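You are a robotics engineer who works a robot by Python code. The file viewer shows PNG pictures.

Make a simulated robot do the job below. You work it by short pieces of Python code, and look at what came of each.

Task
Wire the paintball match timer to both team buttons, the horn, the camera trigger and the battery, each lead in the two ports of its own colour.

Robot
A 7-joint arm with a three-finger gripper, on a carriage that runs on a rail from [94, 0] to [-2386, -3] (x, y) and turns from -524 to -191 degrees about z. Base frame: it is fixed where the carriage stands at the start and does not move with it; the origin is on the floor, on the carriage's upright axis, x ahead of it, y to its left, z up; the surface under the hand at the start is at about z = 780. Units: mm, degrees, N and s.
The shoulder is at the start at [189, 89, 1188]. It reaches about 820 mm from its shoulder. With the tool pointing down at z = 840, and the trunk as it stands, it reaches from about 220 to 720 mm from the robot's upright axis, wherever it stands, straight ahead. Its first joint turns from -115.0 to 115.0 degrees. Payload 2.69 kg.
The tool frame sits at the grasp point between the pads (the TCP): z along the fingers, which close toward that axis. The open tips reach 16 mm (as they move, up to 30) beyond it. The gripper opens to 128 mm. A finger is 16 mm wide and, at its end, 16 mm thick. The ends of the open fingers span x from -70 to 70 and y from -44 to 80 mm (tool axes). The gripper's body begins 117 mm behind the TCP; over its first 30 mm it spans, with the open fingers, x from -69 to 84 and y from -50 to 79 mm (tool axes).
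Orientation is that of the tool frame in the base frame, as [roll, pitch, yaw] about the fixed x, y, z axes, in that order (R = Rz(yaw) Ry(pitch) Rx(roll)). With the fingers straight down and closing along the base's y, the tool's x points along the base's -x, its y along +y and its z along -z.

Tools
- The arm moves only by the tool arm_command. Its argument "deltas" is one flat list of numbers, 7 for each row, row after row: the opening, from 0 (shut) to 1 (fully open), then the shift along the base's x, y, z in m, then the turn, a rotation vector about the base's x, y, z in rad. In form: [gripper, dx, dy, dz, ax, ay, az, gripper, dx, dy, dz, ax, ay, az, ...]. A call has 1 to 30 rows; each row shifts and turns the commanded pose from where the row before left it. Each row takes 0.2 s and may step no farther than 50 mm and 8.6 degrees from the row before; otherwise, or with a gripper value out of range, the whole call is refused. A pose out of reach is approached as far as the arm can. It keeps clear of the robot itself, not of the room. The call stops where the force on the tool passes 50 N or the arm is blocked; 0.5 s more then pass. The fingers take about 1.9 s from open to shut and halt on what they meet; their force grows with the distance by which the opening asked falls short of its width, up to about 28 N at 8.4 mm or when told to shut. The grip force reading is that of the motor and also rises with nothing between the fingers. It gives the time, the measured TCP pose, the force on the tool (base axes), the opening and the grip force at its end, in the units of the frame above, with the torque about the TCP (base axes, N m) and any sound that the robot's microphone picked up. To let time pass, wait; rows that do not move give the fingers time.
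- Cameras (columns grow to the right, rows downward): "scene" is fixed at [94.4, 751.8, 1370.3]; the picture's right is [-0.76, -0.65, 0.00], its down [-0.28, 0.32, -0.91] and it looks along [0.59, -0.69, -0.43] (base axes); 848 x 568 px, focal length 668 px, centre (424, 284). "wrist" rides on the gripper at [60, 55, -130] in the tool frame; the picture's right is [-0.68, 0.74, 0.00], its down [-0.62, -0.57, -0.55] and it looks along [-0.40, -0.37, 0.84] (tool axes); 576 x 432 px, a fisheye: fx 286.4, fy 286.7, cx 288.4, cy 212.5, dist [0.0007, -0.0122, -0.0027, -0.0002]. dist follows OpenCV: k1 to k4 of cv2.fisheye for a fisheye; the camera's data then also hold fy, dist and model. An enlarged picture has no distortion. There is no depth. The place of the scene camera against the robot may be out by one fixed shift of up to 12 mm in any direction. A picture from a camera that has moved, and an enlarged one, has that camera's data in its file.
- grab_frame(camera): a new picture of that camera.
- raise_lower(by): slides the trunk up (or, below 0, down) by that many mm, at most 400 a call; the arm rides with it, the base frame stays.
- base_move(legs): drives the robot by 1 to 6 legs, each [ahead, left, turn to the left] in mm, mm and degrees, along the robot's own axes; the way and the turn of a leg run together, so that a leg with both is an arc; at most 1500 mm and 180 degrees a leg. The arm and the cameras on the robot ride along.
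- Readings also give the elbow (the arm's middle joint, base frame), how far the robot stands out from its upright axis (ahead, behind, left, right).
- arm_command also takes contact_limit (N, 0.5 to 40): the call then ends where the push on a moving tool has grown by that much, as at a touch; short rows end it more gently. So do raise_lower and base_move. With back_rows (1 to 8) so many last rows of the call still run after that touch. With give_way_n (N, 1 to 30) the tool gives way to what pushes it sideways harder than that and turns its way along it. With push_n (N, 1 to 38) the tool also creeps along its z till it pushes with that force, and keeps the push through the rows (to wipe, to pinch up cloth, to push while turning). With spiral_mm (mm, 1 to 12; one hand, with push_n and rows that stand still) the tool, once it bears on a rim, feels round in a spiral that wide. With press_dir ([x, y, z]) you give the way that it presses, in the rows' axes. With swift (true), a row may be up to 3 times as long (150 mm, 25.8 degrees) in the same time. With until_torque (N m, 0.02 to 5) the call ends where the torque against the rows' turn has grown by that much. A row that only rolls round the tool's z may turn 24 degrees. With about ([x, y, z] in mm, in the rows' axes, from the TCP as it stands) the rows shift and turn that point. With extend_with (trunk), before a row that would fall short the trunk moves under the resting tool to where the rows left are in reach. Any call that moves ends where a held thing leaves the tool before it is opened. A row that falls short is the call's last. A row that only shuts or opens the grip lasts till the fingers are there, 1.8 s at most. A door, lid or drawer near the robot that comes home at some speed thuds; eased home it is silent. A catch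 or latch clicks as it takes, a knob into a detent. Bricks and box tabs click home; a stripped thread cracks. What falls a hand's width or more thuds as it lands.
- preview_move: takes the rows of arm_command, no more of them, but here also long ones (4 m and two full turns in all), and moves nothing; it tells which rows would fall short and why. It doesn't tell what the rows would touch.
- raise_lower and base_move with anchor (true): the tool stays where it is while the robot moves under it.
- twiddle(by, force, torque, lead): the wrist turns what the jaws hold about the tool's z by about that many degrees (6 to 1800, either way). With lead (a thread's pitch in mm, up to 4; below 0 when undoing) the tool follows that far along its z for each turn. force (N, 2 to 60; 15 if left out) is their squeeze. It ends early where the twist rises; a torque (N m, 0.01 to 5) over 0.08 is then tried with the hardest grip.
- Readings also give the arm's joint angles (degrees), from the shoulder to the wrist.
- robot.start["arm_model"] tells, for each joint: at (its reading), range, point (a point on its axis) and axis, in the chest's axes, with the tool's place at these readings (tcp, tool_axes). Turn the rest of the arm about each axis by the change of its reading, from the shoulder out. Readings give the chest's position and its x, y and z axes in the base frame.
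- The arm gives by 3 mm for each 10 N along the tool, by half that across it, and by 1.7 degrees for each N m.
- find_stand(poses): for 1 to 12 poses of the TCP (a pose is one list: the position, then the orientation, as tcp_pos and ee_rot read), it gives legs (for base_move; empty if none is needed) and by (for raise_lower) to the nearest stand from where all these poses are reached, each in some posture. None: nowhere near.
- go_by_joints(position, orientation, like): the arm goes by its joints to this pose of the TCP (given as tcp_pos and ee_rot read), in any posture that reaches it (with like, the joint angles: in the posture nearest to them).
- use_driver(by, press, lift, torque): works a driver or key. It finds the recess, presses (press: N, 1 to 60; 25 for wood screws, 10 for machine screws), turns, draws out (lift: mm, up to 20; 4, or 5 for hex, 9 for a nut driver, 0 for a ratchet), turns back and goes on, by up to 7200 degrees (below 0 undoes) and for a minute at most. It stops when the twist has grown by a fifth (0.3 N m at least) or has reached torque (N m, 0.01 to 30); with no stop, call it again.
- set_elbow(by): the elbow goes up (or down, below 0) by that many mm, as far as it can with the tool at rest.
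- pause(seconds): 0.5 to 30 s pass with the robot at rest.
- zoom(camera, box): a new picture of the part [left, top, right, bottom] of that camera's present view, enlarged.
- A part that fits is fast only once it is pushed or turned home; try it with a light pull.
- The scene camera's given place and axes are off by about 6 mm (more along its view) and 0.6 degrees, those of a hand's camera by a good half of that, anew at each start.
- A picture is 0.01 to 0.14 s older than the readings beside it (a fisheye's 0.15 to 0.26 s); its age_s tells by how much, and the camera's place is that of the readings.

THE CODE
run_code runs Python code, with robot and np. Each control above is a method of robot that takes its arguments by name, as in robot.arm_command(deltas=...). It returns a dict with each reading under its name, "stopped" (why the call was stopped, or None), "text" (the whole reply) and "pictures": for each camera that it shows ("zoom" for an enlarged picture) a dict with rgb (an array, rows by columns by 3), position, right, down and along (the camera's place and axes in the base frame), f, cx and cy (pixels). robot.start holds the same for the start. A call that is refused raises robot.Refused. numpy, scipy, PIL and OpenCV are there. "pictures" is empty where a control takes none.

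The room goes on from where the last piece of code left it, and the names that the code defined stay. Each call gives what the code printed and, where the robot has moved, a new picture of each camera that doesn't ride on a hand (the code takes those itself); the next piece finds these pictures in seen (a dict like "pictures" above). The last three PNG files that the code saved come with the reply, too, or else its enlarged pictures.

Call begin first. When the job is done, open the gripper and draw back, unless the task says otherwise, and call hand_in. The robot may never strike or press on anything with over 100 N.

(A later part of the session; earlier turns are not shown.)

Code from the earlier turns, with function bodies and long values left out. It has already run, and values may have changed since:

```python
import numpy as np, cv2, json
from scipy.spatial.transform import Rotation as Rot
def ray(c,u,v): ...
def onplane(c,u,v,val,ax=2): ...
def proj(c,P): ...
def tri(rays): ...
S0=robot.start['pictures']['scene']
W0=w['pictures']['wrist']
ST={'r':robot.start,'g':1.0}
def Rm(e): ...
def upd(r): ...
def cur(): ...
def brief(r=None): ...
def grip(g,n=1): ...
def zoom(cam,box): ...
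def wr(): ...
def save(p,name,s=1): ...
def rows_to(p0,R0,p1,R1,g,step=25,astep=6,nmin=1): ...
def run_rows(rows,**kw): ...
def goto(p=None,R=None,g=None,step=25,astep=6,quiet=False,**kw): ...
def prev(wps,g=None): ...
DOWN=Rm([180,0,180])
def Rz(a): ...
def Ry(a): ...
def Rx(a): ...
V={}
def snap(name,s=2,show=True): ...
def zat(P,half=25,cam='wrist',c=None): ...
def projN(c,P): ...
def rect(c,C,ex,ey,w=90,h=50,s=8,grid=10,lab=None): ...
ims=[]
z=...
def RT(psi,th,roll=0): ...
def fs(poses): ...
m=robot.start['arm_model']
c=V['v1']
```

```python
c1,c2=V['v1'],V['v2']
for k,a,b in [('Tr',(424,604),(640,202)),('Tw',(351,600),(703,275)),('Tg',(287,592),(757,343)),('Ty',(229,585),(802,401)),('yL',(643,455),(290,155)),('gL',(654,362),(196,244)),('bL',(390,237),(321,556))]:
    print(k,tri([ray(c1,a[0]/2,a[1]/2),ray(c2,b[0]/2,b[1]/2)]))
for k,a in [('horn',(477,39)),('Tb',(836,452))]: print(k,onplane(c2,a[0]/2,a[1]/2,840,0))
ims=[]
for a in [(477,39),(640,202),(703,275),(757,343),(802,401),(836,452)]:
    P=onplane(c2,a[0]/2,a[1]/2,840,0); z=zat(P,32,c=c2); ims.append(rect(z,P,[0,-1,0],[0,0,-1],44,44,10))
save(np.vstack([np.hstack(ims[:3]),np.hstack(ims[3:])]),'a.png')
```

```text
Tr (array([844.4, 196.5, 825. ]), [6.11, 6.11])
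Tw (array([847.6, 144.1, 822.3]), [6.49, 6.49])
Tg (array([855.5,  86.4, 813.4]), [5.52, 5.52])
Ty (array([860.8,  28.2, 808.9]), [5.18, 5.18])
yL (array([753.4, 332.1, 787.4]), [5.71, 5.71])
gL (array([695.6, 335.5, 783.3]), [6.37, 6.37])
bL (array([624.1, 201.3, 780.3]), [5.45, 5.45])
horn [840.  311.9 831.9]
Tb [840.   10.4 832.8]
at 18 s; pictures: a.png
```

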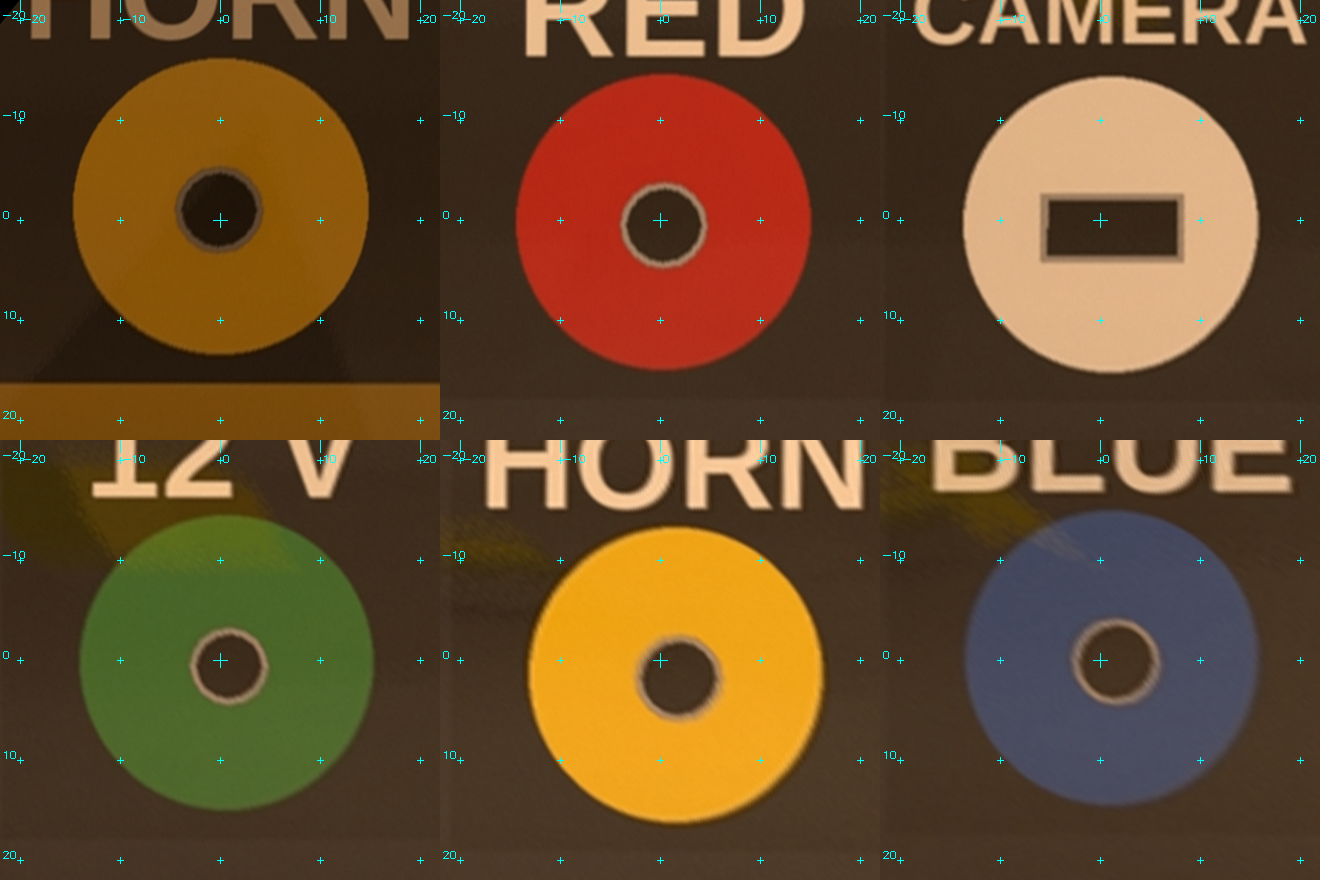

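```python
from scipy.optimize import least_squares
from scipy import ndimage as ndi
PORT={'red':[840,428,832],'horn':[840,312,832],'Tr':[840,198,832],'Tw':[840,151,832],'Tg':[840,104,832],'Ty':[840,57,832],'Tb':[840,10,832],'cam':[840,-80,832],'bat':[840,-160,832],'blue':[840,-250,832]}
PORT={k:np.array(v,float) for k,v in PORT.items()}
def finddisc(z,P,W=70,s=6,R=14.8):
    im=rect(z,P,[0,-1,0],[0,0,-1],W,W,s,grid=0); f=im.astype(np.float32); g=f.max(2); g=np.log(g+10)
    n=int(20*s); yy,xx=np.mgrid[-n:n+1,-n:n+1]; rr=np.hypot(xx,yy)/s
    T=np.zeros_like(rr,dtype=np.float32); m1=(rr>6)&(rr<R-0.8); m2=(rr>R+0.5)&(rr<R+2.2); m3=rr<2.3
    T[m1]=1/m1.sum(); T[m2]=-0.6/m2.sum(); T[m3]=-0.4/m3.sum()
    sc=cv2.filter2D(g,-1,T,borderType=cv2.BORDER_REPLICATE); b=int(15*s); sc[:b]=sc[-b:]=-9; sc[:,:b]=sc[:,-b:]=-9
    cy,cx=np.unravel_index(np.argmax(sc),sc.shape); c=np.array([cx,cy],float)
    fb=ndi.gaussian_filter(f,(1,1,0)); an=np.linspace(0,2*np.pi,120,endpoint=False); rs=np.arange((R-2.5)*s,(R+2)*s,0.25)
    for it in range(2):
        X=c[0]+np.cos(an)[:,None]*rs;Y=c[1]+np.sin(an)[:,None]*rs
        pr=ndi.map_coordinates(fb.max(2),[Y,X],order=1); d=-np.gradient(ndi.gaussian_filter1d(pr,4,axis=1),axis=1); j=d.argmax(1); re=rs[j]
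        A=np.c_[np.ones(120),np.cos(an),np.sin(an),np.cos(2*an),np.sin(2*an)]
        o=least_squares(lambda q:A@q-re,[R*s,0,0,0,0],loss='cauchy',f_scale=0.6); q=o.x; c=c+q[1:3]
    inl=np.mean(np.abs(o.fun)<1.2)
    Q=np.array(P,float)+np.array([0,-1,0])*(c[0]-W*s/2)/s+np.array([0,0,-1])*(c[1]-W*s/2)/s
    im=im.copy(); cv2.circle(im,(int(round(c[0])),int(round(c[1]))),int(q[0]),(0,255,255),1); cv2.putText(im,'%.2f %.2f'%(inl,q[0]/s),(4,24),0,0.8,(255,255,255),2)
    return Q,inl,q[0]/s,im
OBS=[]
def camR(c): return np.array([c['right'],c['down'],c['along']],float).T
def observe(name,keys):
    c=snap(name,show=False); ims=[]
    for k in keys:
        P=PORT[k]; u,v=proj(c,P)
        if not(25<u<551 and 20<v<400): continue
        dist=np.linalg.norm(P-c['position']); z=zat(P,max(25,286*36/dist),c=c)
        Q,inl,R,im=finddisc(z,P)
        if inl>0.75 and abs(R-14.8)<1.5:
            d=camR(z).T@(Q-z['position']); OBS.append(dict(v=name,k=k,o=np.array(z['position'],float),R=camR(z),d=d/d[2],rad=R,rng=np.linalg.norm(Q-z['position']),Q=Q))
            print(name,k,Q,round(inl,2),round(R,2))
        else: cv2.line(im,(0,0),(400,400),(255,0,0),3)
        ims.append(cv2.resize(im,(160,160),interpolation=cv2.INTER_AREA))
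    while len(ims)<10: ims.append(np.zeros((160,160,3),np.uint8))
    return np.hstack(ims)
sheet=[observe('v2',PORT)]
for i,(p,R) in enumerate([([700,330,900],RT(0,40)),([700,50,900],RT(0,40)),([700,-170,900],RT(0,40))]):
    goto(p,R,step=35); upd(robot.pause(seconds=0.6)); sheet.append(observe('c%d'%i,PORT))
save(np.vstack(sheet),'a.png'); save(V['c2'],'b.png',2)
```

```text
v2 Tr [840.  204.2 833.2] 1.0 14.73
v2 Tw [840.  155.4 833.2] 1.0 14.74
v2 Tg [840.  106.7 833.1] 1.0 14.58
v2 Ty [840.   58.  833.1] 1.0 14.69
v2 Tb [840.    9.4 833.1] 0.95 14.39
v2 cam [840.  -75.  832.9] 0.77 14.59
t 19.6 pos [698.5, 329.8, 898.3] rot [140.1, 0.1, 89.5] F [0.1, 0.3, 0.6] T [-0.04, 0.04, 0.0] w 128.2 gf 0.0 stop None J [-97.2, 73.1, 50.0, 85.2, 120.3, -19.8, -2.2]
   >> joints allow a turn about the tool's z of: [200.0, -220.0]
c0 horn [840.  313.1 833.7] 1.0 14.7
c0 Tr [840.  205.8 833.4] 1.0 14.69
c0 Tw [840.  157.  833.2] 1.0 14.7
c0 Tg [840.  108.4 833.1] 1.0 14.55
t 22.2 pos [700.6, 53.0, 901.2] rot [140.1, 0.0, 90.1] F [0.5, -0.4, -0.2] T [0.02, 0.02, -0.02] w 128.2 gf 0.0 stop None J [-92.2, 107.6, 45.1, 97.8, 97.3, 11.7, -25.2]
   >> joints allow a turn about the tool's z of: [260.0, -90.0]
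c1 Tg [840.  103.  832.6] 1.0 14.69
c1 Ty [840.   53.9 832.4] 1.0 14.81
c1 Tb [840.    4.8 832.2] 0.92 14.67
c1 cam [840.  -80.4 831.8] 1.0 14.79
c1 bat [ 840.  -169.6  831.6] 1.0 14.67
t 24.6 pos [701.5, -170.1, 901.7] rot [140.1, -0.1, 90.1] F [-0.6, -0.7, 0.3] T [-0.04, -0.03, -0.02] w 128.2 gf 0.1 stop None J [-53.2, 99.5, 47.0, 93.3, 63.4, 34.0, -27.2]
   >> joints allow a turn about the tool's z of: [250.0, -180.0]
c2 bat [ 840.  -175.2  835.3] 1.0 14.53
c2 blue [ 840.  -269.4  834.9] 0.88 14.5
at 25 s; pictures: scene, a.png, b.png
```

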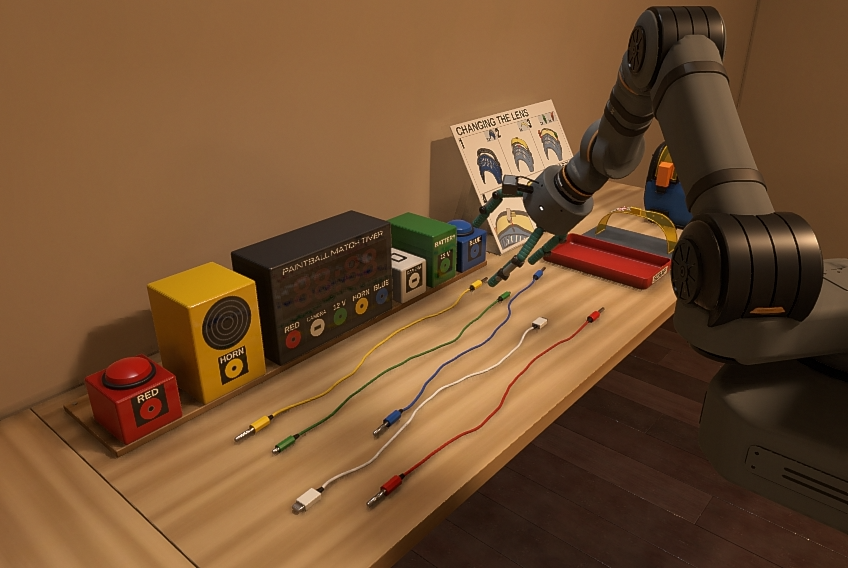

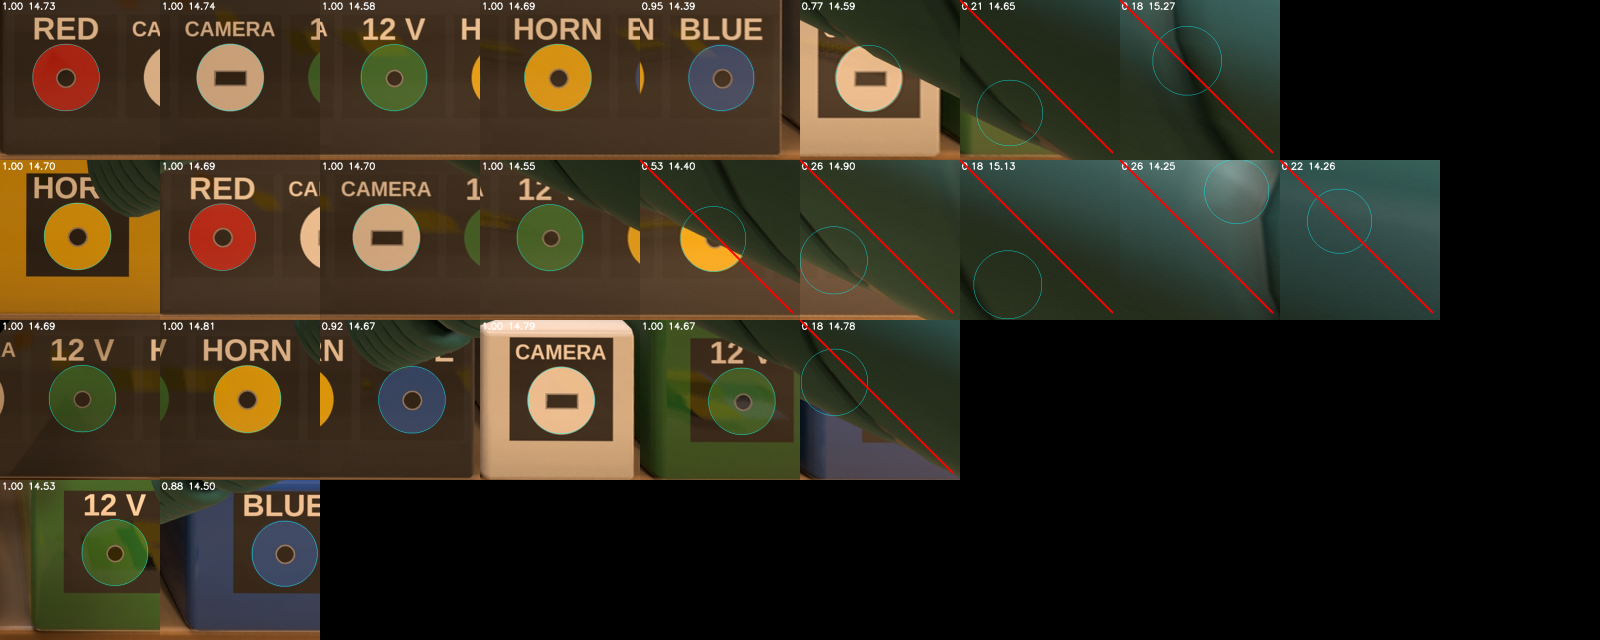

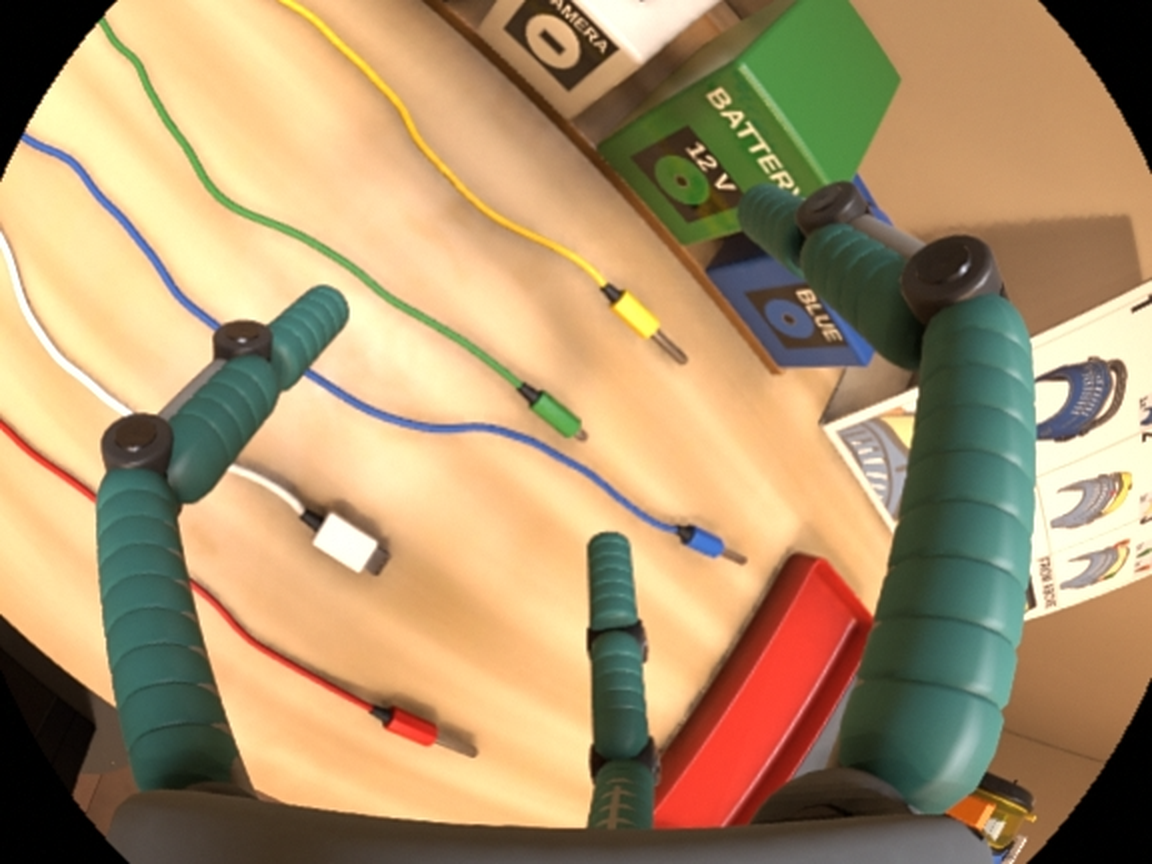

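```python
for k,y in dict(Tr=202,Tw=153,Tg=104,Ty=55,Tb=6,cam=-80,bat=-172,blue=-268).items(): PORT[k][1]=y
sheet=[]
poses=[([680,-140,930],RT(0,40)*Rz(-47)),([690,-40,930],RT(0,35)*Rz(-95)),([690,130,930],RT(0,45)*Rz(-47)),([690,260,930],RT(20,35)*Rz(-70)),([700,340,930],RT(0,40)*Rz(-47)),([690,150,920],Ry(-8)*Rz(42.5)*DOWN),([690,-130,920],Ry(-8)*Rz(42.5)*DOWN)]
prev(poses)
for i,(p,R) in enumerate(poses[:5]):
    goto(p,R,step=35); upd(robot.pause(seconds=0.6)); sheet.append(observe('d%d'%i,PORT))
save(np.vstack(sheet),'a.png')
```

```text
would fall short: row 7, 8 (row 7: joint 5 at its end (1 is at the shoulder); short by 87.0 mm and 42.0 degrees; another posture of the arm reaches the last pose; with extend_with the robot looks for a place from which the rows are in reach)
t 27.2 pos [680.2, -142.1, 929.2] rot [150.4, 28.2, 129.8] F [0.0, -0.5, -0.1] T [0.01, -0.03, 0.03] w 128.2 gf 0.1 stop None J [-68.9, 112.8, 44.4, 90.6, 55.7, 34.5, -64.0]
   >> joints allow a turn about the tool's z of: [290.0, -130.0]
d0 cam [840.  -86.9 828. ] 1.0 14.95
d0 bat [ 840.  -177.3  827.7] 1.0 14.94
d0 blue [ 840.  -273.9  827.2] 1.0 14.87
t 30.0 pos [687.8, -38.7, 929.6] rot [-176.3, 35.0, -173.6] F [-0.7, 0.7, 0.2] T [-0.01, -0.02, 0.02] w 128.2 gf 0.1 stop None J [-81.4, 109.8, 41.5, 92.3, 42.5, 24.7, -82.1]
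   >> joints allow a turn about the tool's z of: [350.0, -110.0]
d1 horn [840.  304.6 825.4] 1.0 15.01
d1 Tr [840.  195.1 825.4] 1.0 15.02
d1 Tw [840.  145.2 825.4] 1.0 15.03
d1 Tb [840.   -4.5 825.2] 1.0 14.85
d1 cam [840.  -91.3 825.2] 1.0 15.04
d1 bat [ 840.  -182.3  825.2] 1.0 15.0
d1 blue [ 840.  -279.4  825.1] 1.0 14.97
t 33.9 pos [694.0, 128.8, 931.1] rot [145.4, 31.0, 126.7] F [0.4, -0.3, 0.0] T [-0.02, 0.01, -0.03] w 128.2 gf 0.0 stop None J [-97.4, 101.5, 39.9, 105.6, 161.0, 12.7, -127.1]
   >> joints allow a turn about the tool's z of: [300.0, -50.0]
d2 Tr [840.  199.6 827. ] 1.0 15.02
d2 Tw [840.  149.9 826.7] 1.0 15.02
d2 Tg [840.  100.  826.7] 1.0 14.97
d2 Ty [840.   50.  826.5] 1.0 15.06
d2 Tb [840.    0.2 826.3] 1.0 14.9
d2 blue [ 840.  -274.7  825.4] 0.99 14.74
t 36.3 pos [688.2, 261.6, 928.6] rot [167.0, 32.4, 176.0] F [0.1, 1.4, 0.6] T [0.02, -0.02, 0.0] w 128.2 gf 0.0 stop None J [-61.3, 48.7, 29.4, 118.1, 117.3, 4.9, -105.9]
   >> joints allow a turn about the tool's z of: [320.0, -150.0]
d3 red [840.  436.7 825.8] 1.0 15.11
d3 horn [840.  306.2 825.4] 1.0 15.15
d3 Tr [840.  195.6 825. ] 1.0 15.15
d3 Tw [840.  145.3 825. ] 1.0 15.19
d3 Tg [840.   94.8 824.8] 1.0 15.09
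d3 Ty [840.   44.4 824.8] 1.0 15.22
d3 Tb [840.   -6.1 824.6] 0.98 15.06
d3 cam [840.  -94.1 824.2] 1.0 15.22
d3 bat [ 840.  -186.2  824.2] 1.0 15.16
d3 blue [ 840.  -284.6  823.9] 0.86 14.85
t 38.7 pos [701.2, 340.3, 928.5] rot [150.6, 28.2, 129.6] F [-0.5, 0.5, 0.8] T [0.02, 0.01, -0.03] w 128.2 gf 0.1 stop None J [-97.9, 73.1, 48.9, 81.8, 132.3, -22.9, -60.2]
   >> joints allow a turn about the tool's z of: [250.0, -160.0]
d4 red [840.  440.2 826. ] 1.0 15.11
d4 horn [840.  309.9 825.5] 1.0 15.12
d4 Tr [840.  199.7 825.1] 1.0 15.1
d4 Tw [840.  149.6 824.9] 0.85 15.12
d4 cam [840.  -87.9 824. ] 0.98 15.11
at 39 s; pictures: scene, a.png
```

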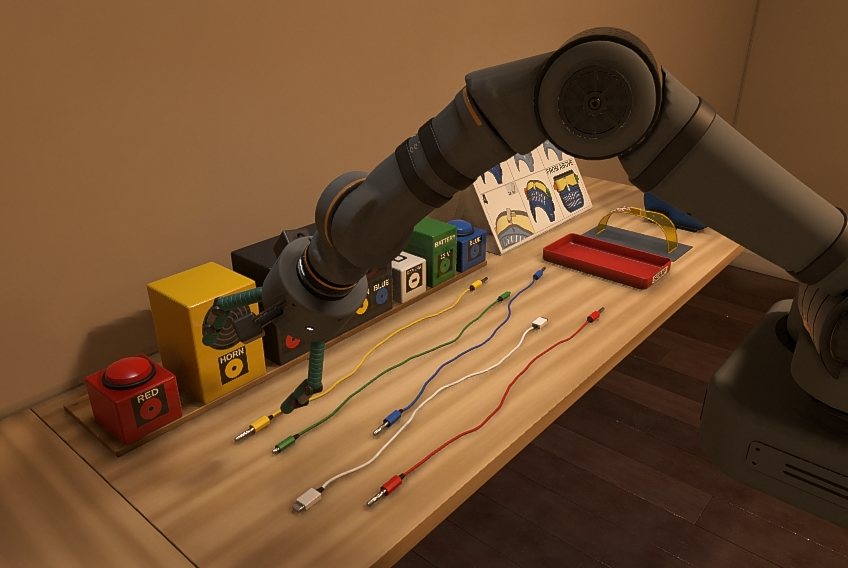

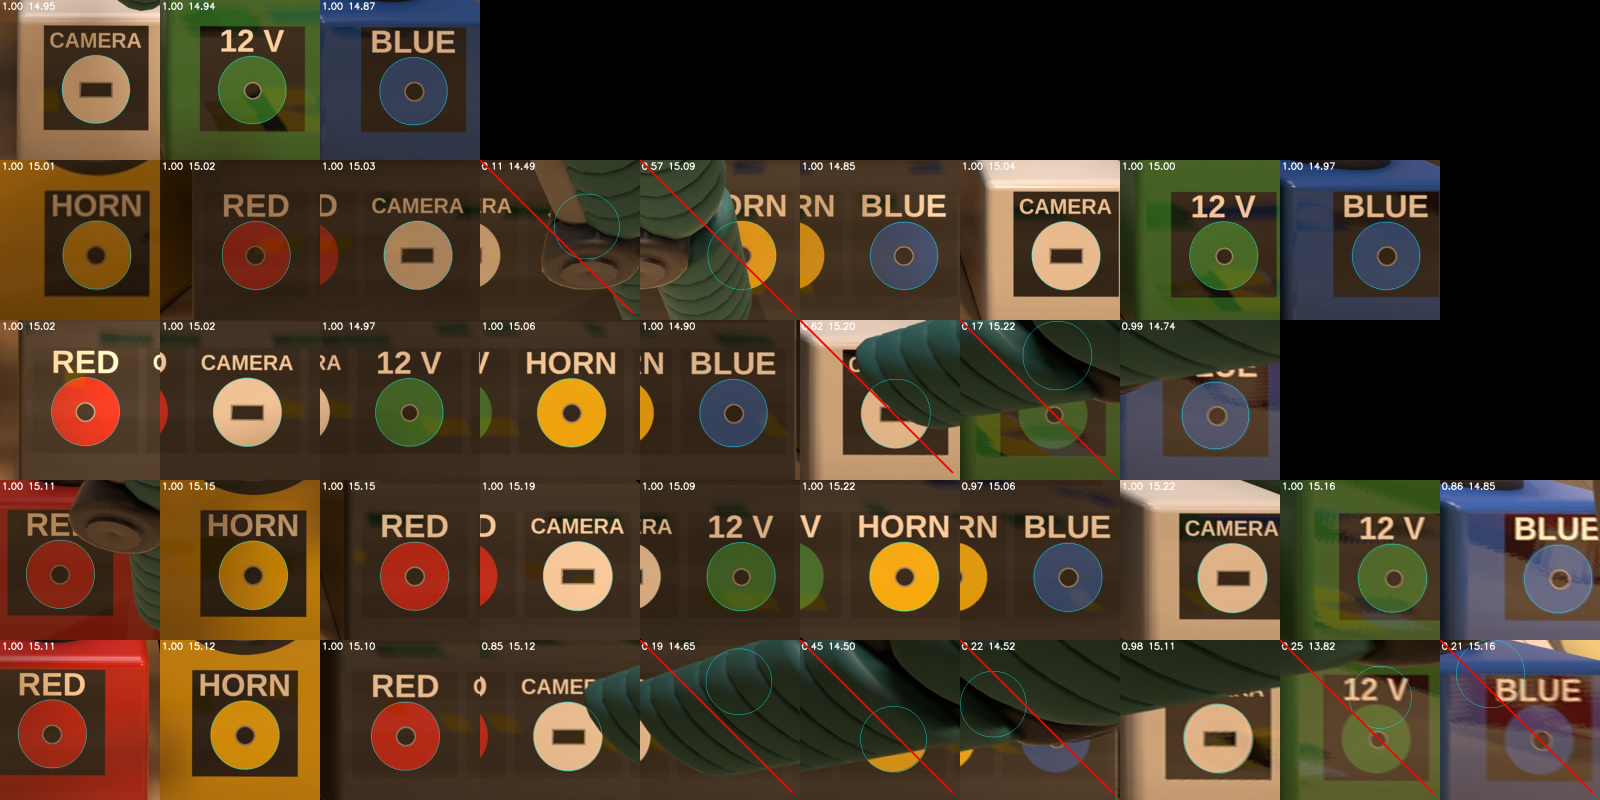

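```python
def addraw(name,c,keys):
    for k in keys:
        Q,inl,R,im=finddisc(c,PORT[k])
        d=camR(c).T@(Q-c['position']); print(name,k,Q,round(inl,2),round(R,2))
        if inl>0.5: OBS.append(dict(v=name,k=k,o=np.array(c['position'],float),R=camR(c),d=d/d[2],rad=R,rng=np.linalg.norm(Q-c['position']),Q=Q,w=0.5))
addraw('v1',V['v1'],['red','Tr','Tw','Tg','Ty'])
addraw('W0',W0,['horn','Tr','Tw','Tg','cam'])
KEYS=list(PORT)
def fit(usef=False,viewsig=0.4):
    views=sorted({o['v'] for o in OBS})
    def res(x):
        dR=Rot.from_rotvec(np.radians(x[:3])).as_matrix(); dt=x[3:6]; fs_=1+(x[6]/100 if usef else 0); Ps=x[7:37].reshape(10,3); vs=x[37:].reshape(-1,3); out=[]
        for o in OBS:
            org=o['o']+o['R']@dt+vs[views.index(o['v'])]; d=o['d']*[fs_,fs_,1]; d=o['R']@dR@d; d/=np.linalg.norm(d)
            out+=list(np.cross(Ps[KEYS.index(o['k'])]-org,d)*o.get('w',1)/0.15)
        return np.r_[out,vs.ravel()/viewsig,x[6]/2,x[3:6]/8,x[:3]/1.5]
    x0=np.r_[np.zeros(7),np.array([PORT[k] for k in KEYS]).ravel(),np.zeros(3*len(views))]
    s=least_squares(res,x0,loss='soft_l1'); x=s.x; sd=np.sqrt(np.diag(np.linalg.inv(s.jac.T@s.jac)))
    with np.printoptions(precision=2):
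        print('rot',x[:3],'t',x[3:6],'f',x[6],'sd',sd[:10],'rms',np.sqrt(np.mean(s.fun[:3*len(OBS)]**2))*0.15)
        for k,P in zip(KEYS,x[7:37].reshape(10,3)): print(k,P)
        for v,P in zip(views,x[37:].reshape(-1,3)): print(v,P)
    return x
x=fit(True); x=fit(False)
```

```text
v1 red [840.  432.5 825.7] 0.4 15.14
v1 Tr [840.  190.8 826.2] 0.46 15.06
v1 Tw [840.  140.5 826.5] 0.45 15.39
v1 Tg [840.   90.2 826.4] 0.44 15.04
v1 Ty [840.   39.8 826.7] 0.42 15.22
W0 horn [840.  305.6 821.6] 0.23 14.74
W0 Tr [840.  194.3 820.3] 0.24 14.56
W0 Tw [840.  143.5 820.4] 0.35 14.9
W0 Tg [840.   92.8 820.7] 0.29 14.69
W0 cam [840.  -97.7 819.7] 0.34 15.24
rot [ 0.46  0.29 -0.19] t [2.76 5.52 5.05] f 0.593968800057232 sd [0.17 0.05 0.06 0.45 1.71 2.34 0.29 1.81 0.61 2.28] rms 0.06873544007066602
red [842.41 436.28 829.46]
horn [842.96 306.5  828.95]
Tr [843.86 196.82 828.52]
Tw [844.33 146.85 828.31]
Tg [844.83  96.87 828.09]
Ty [845.26  46.75 827.93]
Tb [845.87  -3.51 827.52]
cam [846.79 -90.98 826.98]
bat [ 847.6  -182.77  826.69]
blue [ 848.66 -281.09  826.03]
c0 [-0.87  0.3  -0.62]
c1 [ 1.21 -0.34  0.22]
c2 [ 0.11  0.49 -0.16]
d0 [-0.33 -0.31 -0.11]
d1 [-0.53  0.01  0.62]
d2 [ 0.18  0.85 -0.33]
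d3 [ 0.37  0.11 -0.33]
d4 [-0.02 -0.24  0.62]
v2 [ 0.04 -0.55  0.3 ]
rot [ 0.2   0.31 -0.17] t [2.67 3.91 3.45] f 9.766975396766344e-19 sd [0.11 0.05 0.06 0.5  1.48 2.18 2.   1.66 0.55 2.23] rms 0.07763145090043211
red [843.22 436.55 828.73]
horn [843.47 306.55 828.55]
Tr [844.23 196.7  828.24]
Tw [844.61 146.7  828.1 ]
Tg [845.01  96.71 827.98]
Ty [845.32  46.63 827.94]
Tb [845.81  -3.6  827.63]
cam [846.43 -90.8  827.35]
bat [ 846.92 -182.2   827.33]
blue [ 847.65 -279.92  826.98]
c0 [-0.85  0.3  -0.55]
c1 [ 1.06 -0.63  0.29]
c2 [ 0.    0.64 -0.29]
d0 [-0.09 -0.14 -0.17]
d1 [-0.46 -0.09  0.74]
d2 [ 0.2   0.72 -0.35]
d3 [ 0.19  0.08 -0.24]
d4 [ 0.05 -0.09  0.53]
v2 [-0.04 -0.75  0.39]
at 39 s; pictures: none, as the robot has not moved
```

```python
def addraw(name,c,keys):
    for k in keys:
        Q,inl,R,im=finddisc(c,PORT[k])
        d=camR(c).T@(Q-c['position'])
        OBS.append(dict(v=name,k=k,o=np.array(c['position'],float),R=camR(c),d=d/d[2],rad=R,rng=np.linalg.norm(Q-c['position']),Q=Q,w=0.4))
addraw('v1',V['v1'],['red','Tr','Tw','Tg','Ty'])
addraw('W0',W0,['horn','Tr','Tw','Tg','cam'])
x=fit(False,0.6)
CAL=dict(r=x[:3].copy(),t=x[3:6].copy())
def cor(c):
    c=dict(c); R=camR(c); c['position']=np.array(c['position'],float)+R@CAL['t']; R2=R@Rot.from_rotvec(np.radians(CAL['r'])).as_matrix()
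    c['right'],c['down'],c['along']=R2.T; return c
def t2b(Pt,tcp=None):
    p,R=tcp or cur(); return p+R.apply(Pt)
def b2t(P,tcp=None):
    p,R=tcp or cur(); return R.inv().apply(np.array(P)-p)
def drawf(z,w,ext=28):
    c=cor(z); im=z['rgb'].copy(); r=w/2+8
    for az in (90,-30,210):
        for zz in (ext,ext-12):
            a=np.linspace(0,2*np.pi,40); P=np.c_[r*np.cos(np.radians(az))+8*np.cos(a),r*np.sin(np.radians(az))+8*np.sin(a),np.full(40,zz)]
            u,v=projN(c,t2b(P,z['tcp'])); cv2.polylines(im,[np.int32(np.c_[u,v]*16)],False,(255,255,0),1,cv2.LINE_AA,4)
    return im
goto([640,280,900],RT(0,40),step=35); upd(robot.pause(seconds=0.6))
FZ=[];ims=[]
for g in (0.5,0.3,0.15):
    grip(g,3); wd=ST['r']['gripper_width']; z=zoom('wrist',[190,110,380,300]); z['tcp']=cur(); z['w']=wd; FZ.append(z); ims.append(drawf(z,wd)); print(wd)
save(np.hstack(ims),'a.png')
```

```text
rot [-0.09  0.24 -0.12] t [ 2.9   4.67 -0.33] f 2.9454427382159003e-19 sd [0.09 0.05 0.08 0.52 0.85 1.32 2.   1.21 0.69 1.66] rms 0.07544916814160636
red [841.81 436.38 830.98]
horn [841.68 306.32 831.08]
Tr [841.9  196.38 831.12]
Tw [842.03 146.39 831.16]
Tg [842.18  96.44 831.19]
Ty [842.27  46.39 831.29]
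Tb [842.52  -3.77 831.14]
cam [842.65 -90.77 831.17]
bat [ 842.6  -181.69  831.5 ]
blue [ 842.45 -278.36  831.76]
W0 [ 0.3  -0.94  0.49]
c0 [-0.67  0.37 -0.4 ]
c1 [ 0.51 -0.83  0.66]
c2 [-0.5   0.69 -0.58]
d0 [-0.13 -0.02 -0.37]
d1 [-0.98 -0.09  0.49]
d2 [ 0.64  0.56 -0.24]
d3 [ 0.33  0.82 -0.94]
d4 [ 0.78 -0.08  0.06]
v1 [-0.27  0.01  0.1 ]
v2 [-0.15 -0.91  0.62]
STOPPED stopped in row 8: the arm was blocked (upper arm on the robot's body); the commanded pose is now the measured one
t 41.2 pos [652.4, 290.3, 909.2] rot [140.1, 6.0, 97.5] F [-0.6, -0.3, 0.3] T [0.01, -0.03, 0.01] w 128.2 gf 0.1 stop stopped in row 8: the arm was blocked (upper arm on the robot's body); the commanded pose is now the measured one J [-113.2, 92.7, 46.6, 91.2, 110.0, -15.4, -6.4]
   >> joints allow a turn about the tool's z of: [180.0, -230.0]
   >> the upper arm leant on something, up to 35 N
   >> hardest press of base, trunk or arm so far: 33 N
   >> stops so far: 1
   >> stopped in row 8: the arm was blocked (upper arm on the robot's body); the commanded pose is now the measured one
64.3
38.5
19.7
at 46 s; hardest press of base, trunk or arm so far: 33 N; pictures: scene, a.png
```

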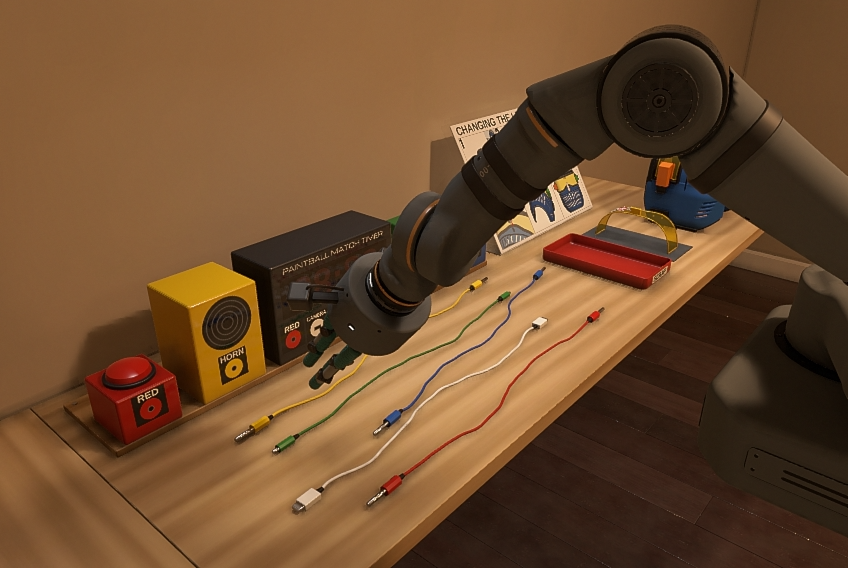

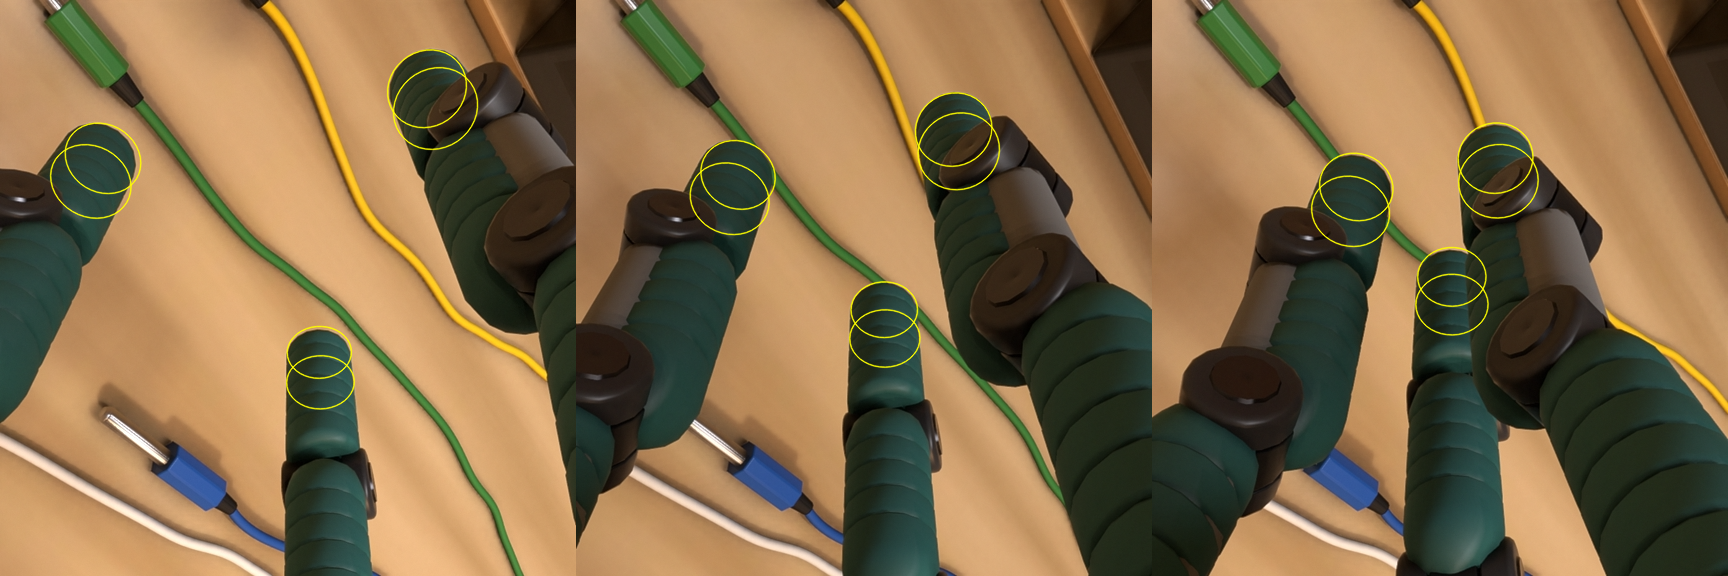

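```python
for k,P in zip(KEYS,x[7:37].reshape(10,3)): PORT[k]=P.copy()
r=upd(robot.base_move(legs=[[-60,0,0]],anchor=True)); brief(); print(r['robot x, y, heading'],r['elbow'])
if not r['stopped']:
    r=upd(robot.base_move(legs=[[-100,0,0]],anchor=True)); brief(); print(r['robot x, y, heading'],r['elbow'])
```

```text
t 47.6 pos [654.6, 290.1, 908.3] rot [140.1, 6.0, 97.4] F [0.3, 0.7, -0.2] T [0.01, 0.0, -0.02] w 19.7 gf 0.0 stop None J [-94.1, 75.7, 47.6, 89.2, 114.4, -14.3, -13.0]
   >> hardest press of base, trunk or arm so far: 33 N
   >> stops so far: 1
[23.9, 1.9, -0.1] [298.9, 230.5, 1269.1]
t 50.1 pos [654.7, 289.6, 908.5] rot [140.2, 5.9, 97.3] F [0.2, -1.0, -0.6] T [-0.01, -0.05, 0.0] w 19.7 gf 0.1 stop None J [-61.0, 40.8, 50.8, 81.9, 128.8, -17.9, -24.6]
   >> hardest press of base, trunk or arm so far: 33 N
   >> stops so far: 1
[-70.9, -1.2, -0.3] [288.2, 220.3, 1255.8]
at 50 s; hardest press of base, trunk or arm so far: 33 N; pictures: scene
```

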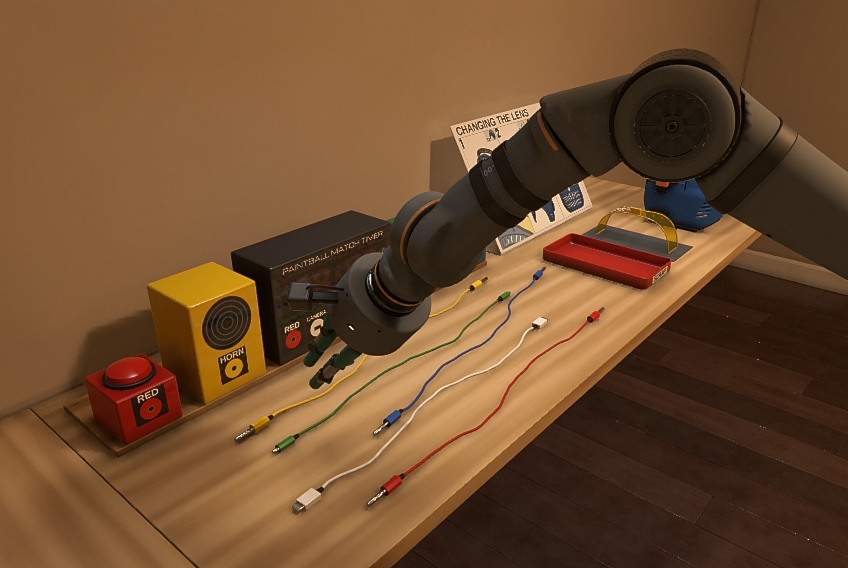

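```python
AM=robot.start['arm_model']; AT=np.array(AM['at']); AP=np.array(AM['point']); AX=np.array(AM['axis']); AX/=np.linalg.norm(AX,axis=1)[:,None]
def fk(q,chest):
    R=np.eye(3);t=np.zeros(3);pts=[];axs=[]
    for i in range(7):
        pts.append(R@AP[i]+t+chest); axs.append(R@AX[i])
        Ri=Rot.from_rotvec(AX[i]*np.radians(q[i]-AT[i])).as_matrix(); t=t+R@(AP[i]-Ri@AP[i]); R=R@Ri
    return R@np.array(AM['tcp'])+t+chest,Rot.from_matrix(R@np.array(AM['tool_axes']).T),np.array(pts),np.array(axs)
def ik(p,R,chest,q0,w=None):
    def res(q):
        a,b,_,_=fk(q,chest); return np.r_[a-p,np.degrees((b*R.inv()).as_rotvec())*3,(q-q0)*np.array([1,1,.3,1,.1,.1,.05])*0.01]
    s=least_squares(res,q0,bounds=np.array(AM['range']).T); return s.x,np.linalg.norm(s.fun[:6])
r=ST['r']; print(fk(np.array(r['joint angles']),np.array(r['chest position']))[0],r['tcp_pos'],r['chest position'],r['trunk travel left (down, up)'])
Q0=np.array([0,0,45,85,0,30,60.])
for cz in (1100,950,850):
  print('chest z',cz)
  for nm,p,R,bx in [('yL',[752,310,808],RT(90,50),85),('rL',[535,280,808],RT(90,50),-80),('horn',[790,306,850],RT(0,50),-20),('red',[790,436,850],RT(0,50),20),('Ty',[790,46,850],RT(0,50),-60),('blue',[790,-280,850],RT(0,50),-30),('yR',[770,-200,808],RT(-90,50),85),('bR',[700,-320,808],RT(-90,50),60),('rR',[540,-240,808],RT(-90,50),-80)]:
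    q,e=ik(np.array(p,float),R,np.array([bx,0,cz]),Q0); pts=fk(q,np.array([bx,0,cz]))[2]
    print(' ',nm,q.round(0),round(e,1),'sh',pts[2].round(0),'el',pts[3].round(0))
```

```text
[653.6 290.1 908. ] [654.7, 289.6, 908.5] [-75.9, 0.3, 1100.0] [-717.0, 273.0]
chest z 1100
  yL [ -6.  -4.  73.  68.  51.  63. -58.] 0.0 sh [ 301.   17. 1100.] el [ 582.   66. 1149.]
  rL [ -4.  -3.  66.  91.  62.  60. -75.] 0.0 sh [ 137.   12. 1100.] el [ 410.   49. 1187.]
  horn [-21. -12.  67.  70.  92. -28.  36.] 0.0 sh [ 187.   56. 1100.] el [ 421.  207. 1178.]
  red [-33. -10.  78.  43. 126. -42.  12.] 0.0 sh [ 211.   87. 1100.] el [ 419.  286. 1123.]
  Ty [ -3.  -2.  61.  87.  18. -21.  87.] 0.0 sh [ 157.    8. 1100.] el [ 423.   32. 1210.]
  blue [ 19.  11.  67.  72. -73. -27. 155.] 0.0 sh [ 179.  -51. 1100.] el [ 419. -190. 1181.]
  yR [ -1.  -0.  75.  63. 140. -73.  62.] 0.0 sh [ 302.    3. 1100.] el [ 589.   10. 1139.]
  bR [  7.   5.  69.  79. 121. -60.  65.] 0.0 sh [ 276.  -18. 1100.] el [ 551.  -75. 1168.]
  rR [  1.   2.  66.  90. 123. -62.  76.] 0.0 sh [ 137.   -4. 1100.] el [ 413.  -19. 1186.]
chest z 950
  yL [ -6.  -4.  52.  74.  40.  72. -44.] 0.0 sh [301.  17. 950.] el [ 546.   59. 1097.]
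  rL [ -4.  -4.  43.  95.  47.  67. -56.] 0.0 sh [137.  12. 950.] el [ 355.   41. 1138.]
  horn [-21. -12.  49.  69. -67.  34. 158.] 0.0 sh [187.  55. 950.] el [ 389.  186. 1110.]
  red [-34. -10.  62.  42. -62.  54. 144.] 0.0 sh [211.  87. 950.] el [ 406.  274. 1053.]
  Ty [ -3.  -2.  41.  87. -58.   5. 149.] 0.0 sh [157.   9. 950.] el [ 370.   28. 1144.]
  blue [19. 11. 48. 71. 51. 31.  6.] 0.0 sh [179. -50. 950.] el [ 385. -170. 1114.]
  yR [ -1.  -0.  55.  69. 149. -83.  52.] 0.0 sh [302.   3. 950.] el [ 556.    9. 1088.]
  bR [  7.   5.  48.  84. 135. -67.  48.] 0.0 sh [276. -18. 950.] el [ 507.  -66. 1117.]
  rR [-53.  71.  60.  57. -77.  70. 172.] 0.0 sh [ 74. 126. 950.] el [ 327.   44. 1063.]
chest z 850
  yL [ -6.  -4.  44.  65.  29.  84. -33.] 0.0 sh [301.  17. 850.] el [ 524.   56. 1031.]
  rL [ -4.  -3.  32.  88.  34.  78. -42.] 0.0 sh [137.  12. 850.] el [ 318.   36. 1074.]
  horn [-22. -10.  44.  54. -50.  49. 129.] 0.0 sh [185.  60. 850.] el [ 376.  180. 1031.]
  red [-41.  -0.  64.  16. -55.  73. 116.] 5.0 sh [198. 103. 850.] el [403. 283. 947.]
  Ty [ -3.  -2.  34.  75. -17.  26.  96.] 0.0 sh [157.   9. 850.] el [ 344.   25. 1070.]
  blue [20.  9. 43. 57. 24. 46. 29.] 0.0 sh [177. -54. 850.] el [ 371. -164. 1035.]
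  yR [ -1.  -0.  47.  59. -80.  97. 164.] 0.0 sh [302.   3. 850.] el [ 536.    9. 1019.]
  bR [  7.   5.  38.  76. -77.  78. 171.] 0.0 sh [276. -19. 850.] el [ 478.  -60. 1053.]
  rR [-24.  36.  37.  79. -77.  76. 172.] 0.0 sh [123.  64. 850.] el [ 320.   22. 1058.]
at 50 s; hardest press of base, trunk or arm so far: 33 N; pictures: none, as the robot has not moved
```

```python
for cz in (1160,1220):
  print('chest z',cz)
  for nm,p,R,bx,j5 in [('yL',[752,310,808],RT(90,52),88,-120),('gL',[695,310,808],RT(90,52),50,-120),('rL',[535,280,808],RT(90,52),-80,-120),('mid',[740,300,860],RT(45,52),40,-50),('horn',[790,306,850],RT(0,52),40,60),('red',[790,436,850],RT(0,52),80,80),('Ty',[790,46,850],RT(0,52),-30,0),('Tr',[790,196,850],RT(0,52),0,0),('blue',[790,-280,850],RT(0,52),30,-50),('yR',[770,-200,808],RT(-90,52),88,120),('bR',[700,-320,808],RT(-90,52),60,120),('rR',[540,-240,808],RT(-90,52),-80,120)]:
    q,e=ik(np.array(p,float),R,np.array([bx,0,cz]),np.array([0,0,70,70,j5,-40,90.])); pts=fk(q,np.array([bx,0,cz]))[2]
    print(' ',nm,q.round(0),round(e,1),'sh',pts[2].round(0),'el',pts[3].round(0))
```

```text
chest z 1160
  yL [ -6.  -4.  85.  59. -91. -64. 152.] 0.0 sh [ 304.   16. 1160.] el [ 590.   63. 1149.]
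  gL [ -6.  -4.  82.  68. -87. -62. 144.] 0.0 sh [ 266.   16. 1160.] el [ 551.   65. 1166.]
  rL [ -4.  -3.  78.  82. -82. -61. 132.] 0.0 sh [ 137.   10. 1160.] el [ 423.   46. 1187.]
  mid [-10. -10.  64. 106. -17. -50. 110.] 0.0 sh [ 255.   26. 1160.] el [ 512.  118. 1255.]
  horn [-20. -18.  71.  85.  67. -41.  75.] 0.0 sh [ 248.   54. 1160.] el [ 470.  228. 1221.]
  red [-30. -20.  79.  62. 101. -44.  49.] 0.0 sh [ 275.   80. 1160.] el [ 459.  302. 1182.]
  Ty [ -3.  -3.  68.  94.  18. -40.  97.] 0.0 sh [ 187.    8. 1160.] el [ 465.   36. 1234.]
  Tr [-13. -12.  69.  92.  45. -41.  87.] 0.0 sh [ 213.   34. 1160.] el [ 469.  150. 1231.]
  blue [ 18.  17.  70.  88. -41. -41. 123.] 0.0 sh [ 239.  -49. 1160.] el [ 470. -211. 1225.]
  yR [ -1.  -1.  88.  52. 139. -74.  65.] 0.0 sh [ 305.    4. 1160.] el [ 593.   14. 1136.]
  bR [  6.   5.  81.  70. 118. -61.  70.] 0.0 sh [ 276.  -17. 1160.] el [ 560.  -72. 1168.]
  rR [  1.   1.  78.  81. 121. -63.  81.] 0.0 sh [ 137.   -3. 1160.] el [ 425.  -15. 1186.]
chest z 1220
  yL [ -7.  -2. 100.  40. -93. -66. 158.] 0.0 sh [ 304.   18. 1220.] el [ 578.   62. 1136.]
  gL [ -6.  -3.  95.  54. -88. -63. 147.] 0.0 sh [ 266.   17. 1220.] el [ 545.   64. 1161.]
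  rL [ -4.  -3.  90.  70. -83. -61. 132.] 0.0 sh [ 137.   11. 1220.] el [ 422.   46. 1187.]
  mid [-10.  -9.  75.  98. -14. -53. 108.] 0.0 sh [ 255.   27. 1220.] el [ 525.  123. 1260.]
  horn [-21. -17.  82.  76.  65. -43.  79.] 0.0 sh [ 247.   56. 1220.] el [ 475.  233. 1226.]
  red [-33. -17.  90.  51. 100. -43.  49.] 0.0 sh [ 272.   85. 1220.] el [ 457.  304. 1182.]
  Ty [ -3.  -3.  79.  85.  18. -43.  99.] 0.0 sh [ 187.    8. 1220.] el [ 474.   37. 1238.]
  Tr [-13. -11.  80.  83.  44. -43.  90.] 0.0 sh [ 213.   36. 1220.] el [ 476.  154. 1235.]
  blue [ 19.  16.  81.  79. -37. -43. 120.] 0.0 sh [ 238.  -51. 1220.] el [ 476. -216. 1229.]
  yR [ -2.  -0. 106.  25. 144. -80.  58.] 0.0 sh [ 305.    5. 1220.] el [ 571.   14. 1107.]
  bR [  7.   4.  94.  56. 120. -62.  68.] 0.0 sh [ 276.  -19. 1220.] el [ 555.  -72. 1164.]
  rR [  1.   1.  90.  69. 121. -63.  81.] 0.0 sh [ 137.   -4. 1220.] el [ 424.  -15. 1186.]
at 50 s; hardest press of base, trunk or arm so far: 33 N; pictures: none, as the robot has not moved
```

```python
def basex(): return ST['r']['chest position'][0]
def wristp(p,R): return np.array(p,float)-R.apply([0,0,280])
def bestbase(p,R,D=575):
    wv=wristp(p,R); return float(np.clip(wv[0]-np.sqrt(D**2-wv[1]**2)-60,-250,90))
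def setbase(bx,anchor=True):
    d=bx-basex()
    if abs(d)>8:
        r=upd(robot.base_move(legs=[[float(d),0,0]],anchor=anchor))
        if r['stopped']: brief(); raise RuntimeError('base stopped')
def move(p=None,R=None,g=None,step=20,astep=5,chunk=6,fix=True,quiet=False,**kw):
    p0,R0=cur(); p=p0 if p is None else np.array(p,float); R=R0 if R is None else R
    if g is not None: ST['g']=g
    rows=rows_to(p0,R0,p,R,ST['g'],step,astep)
    for i in range(0,len(rows),chunk):
        r=run_rows(rows[i:i+chunk],**kw); J=r['joint angles']
        if r['stopped'] or 'fell short' in r['text'] or 'falls short' in r['text']: brief(); raise RuntimeError('stopped')
        if abs(J[0])>85 or abs(J[1])>105: brief(); raise RuntimeError('arm folds')
    if fix:
        for it in range(2):
            upd(robot.pause(seconds=0.5)); p0,R0=cur()
            e=np.linalg.norm(p-p0); ea=np.degrees((R*R0.inv()).magnitude())
            if e<0.6 and ea<0.3: break
            if e>15: brief(); raise RuntimeError('far off')
            run_rows(rows_to(p0,R0,p,R,ST['g'],step,astep))
        else: upd(robot.pause(seconds=0.5))
    if not quiet: brief()
def brief(r=None):
    r=r or ST['r']
    print('t',r.get('time_s'),'pos',r['tcp_pos'],'rot',r['ee_rot'],'F',r.get('mean force',r['ft_force']),'w',r['gripper_width'],'gf',r['grip_force'],'J',np.round(r['joint angles']).astype(int).tolist(),'bx',round(r['chest position'][0]))
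    for l in r['text'].split('\n'):
        if not l.split(':')[0] in ('time_s','tcp_pos','ee_rot','ft_force','ft_torque','gripper_width','grip_force','joint angles','elbow','trunk travel left (down, up)','robot x, y, heading','stands out','chest position','chest axes','mean force',"joints allow a turn about the tool's z of",'stops so far') and not l.startswith('hardest press of base, trunk or arm so far: 33'): print('   >>',l)
upd(robot.raise_lower(by=60)); brief()
move([720,290,900],RT(0,55))
setbase(0); brief()
move([730,290,880],RT(45,55))
setbase(88); brief()
move([745,280,860],RT(90,55))
c=snap('y1')
```

```text
t 51.4 pos [654.9, 289.6, 968.3] rot [140.1, 6.0, 97.4] F [0.4, 0.0, -0.5] w 19.7 gf 0.1 J [-61, 40, 51, 82, 128, -18, -24] bx -75
t 55.4 pos [720.4, 289.3, 898.8] rot [125.1, 0.0, 89.9] F [0.01, 0.17, -0.21] w 19.7 gf 0.1 J [-82, 66, 83, 40, 105, -15, 1] bx -76
t 57.8 pos [719.4, 289.9, 898.8] rot [125.0, -0.2, 90.0] F [-0.6, 0.0, -1.3] w 19.7 gf 0.1 J [-108, 92, 82, 42, 100, -16, 7] bx -1
t 59.5 pos [725.5, 289.7, 886.4] rot [125.0, 0.0, 117.2] F [0.6, 0.3, 1.0] w 19.7 gf 0.0 J [-103, 100, 84, 41, 78, 22, -13] bx -1
Traceback (most recent call last):
  File "code17", line 36, in <module>
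    move([730,290,880],RT(45,55))
    ~~~~^^^^^^^^^^^^^^^^^^^^^^^^^
  File "code17", line 18, in move
    if abs(J[0])>85 or abs(J[1])>105: brief(); raise RuntimeError('arm folds')
                                               ^^^^^^^^^^^^^^^^^^^^^^^^^^^^^^^
RuntimeError: arm folds
at 59 s; hardest press of base, trunk or arm so far: 33 N; pictures: scene
```

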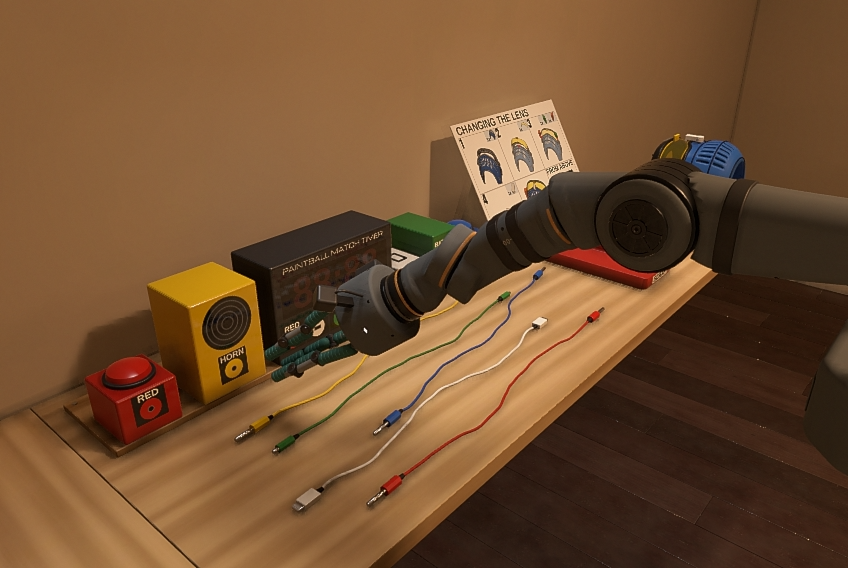

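```python
upd(robot.raise_lower(by=120)); setbase(-60,anchor=False); brief()
def chest(): return np.array(ST['r']['chest position'],float)
def Jn(): return np.array(ST['r']['joint angles'],float)
def jpath(q0,q1):
    P=np.array([fk(q0+(q1-q0)*s,chest())[0] for s in np.linspace(0,1,11)]); return P
p,R=np.array([640,290,990.]),RT(45,55)
q,e=ik(p,R,chest(),np.array([0,0,70,70,-20,-45,100.])); print(q,e); print(jpath(Jn(),q))
```

```text
t 62.9 pos [668.7, 289.9, 1005.8] rot [124.9, -0.1, 117.1] F [0.7, 0.1, -0.1] w 19.7 gf 0.1 J [-103, 100, 83, 43, 79, 22, -14] bx -58
[ -8.6  -9.4  61.9 110.1 -15.1 -56.  109.7] 0.0016719403918412817
[[ 668.7  290.9 1007.3]
 [ 671.7  276.4  972. ]
 [ 677.9  257.4  950.6]
 [ 687.9  238.6  941.1]
 [ 701.   224.   940.8]
 [ 714.5  216.9  946.3]
 [ 724.5  218.9  954.7]
 [ 726.2  229.7  963.7]
 [ 715.   247.6  972.2]
 [ 687.   269.2  980.5]
 [ 640.   290.   990. ]]
at 63 s; hardest press of base, trunk or arm so far: 33 N; pictures: scene
```

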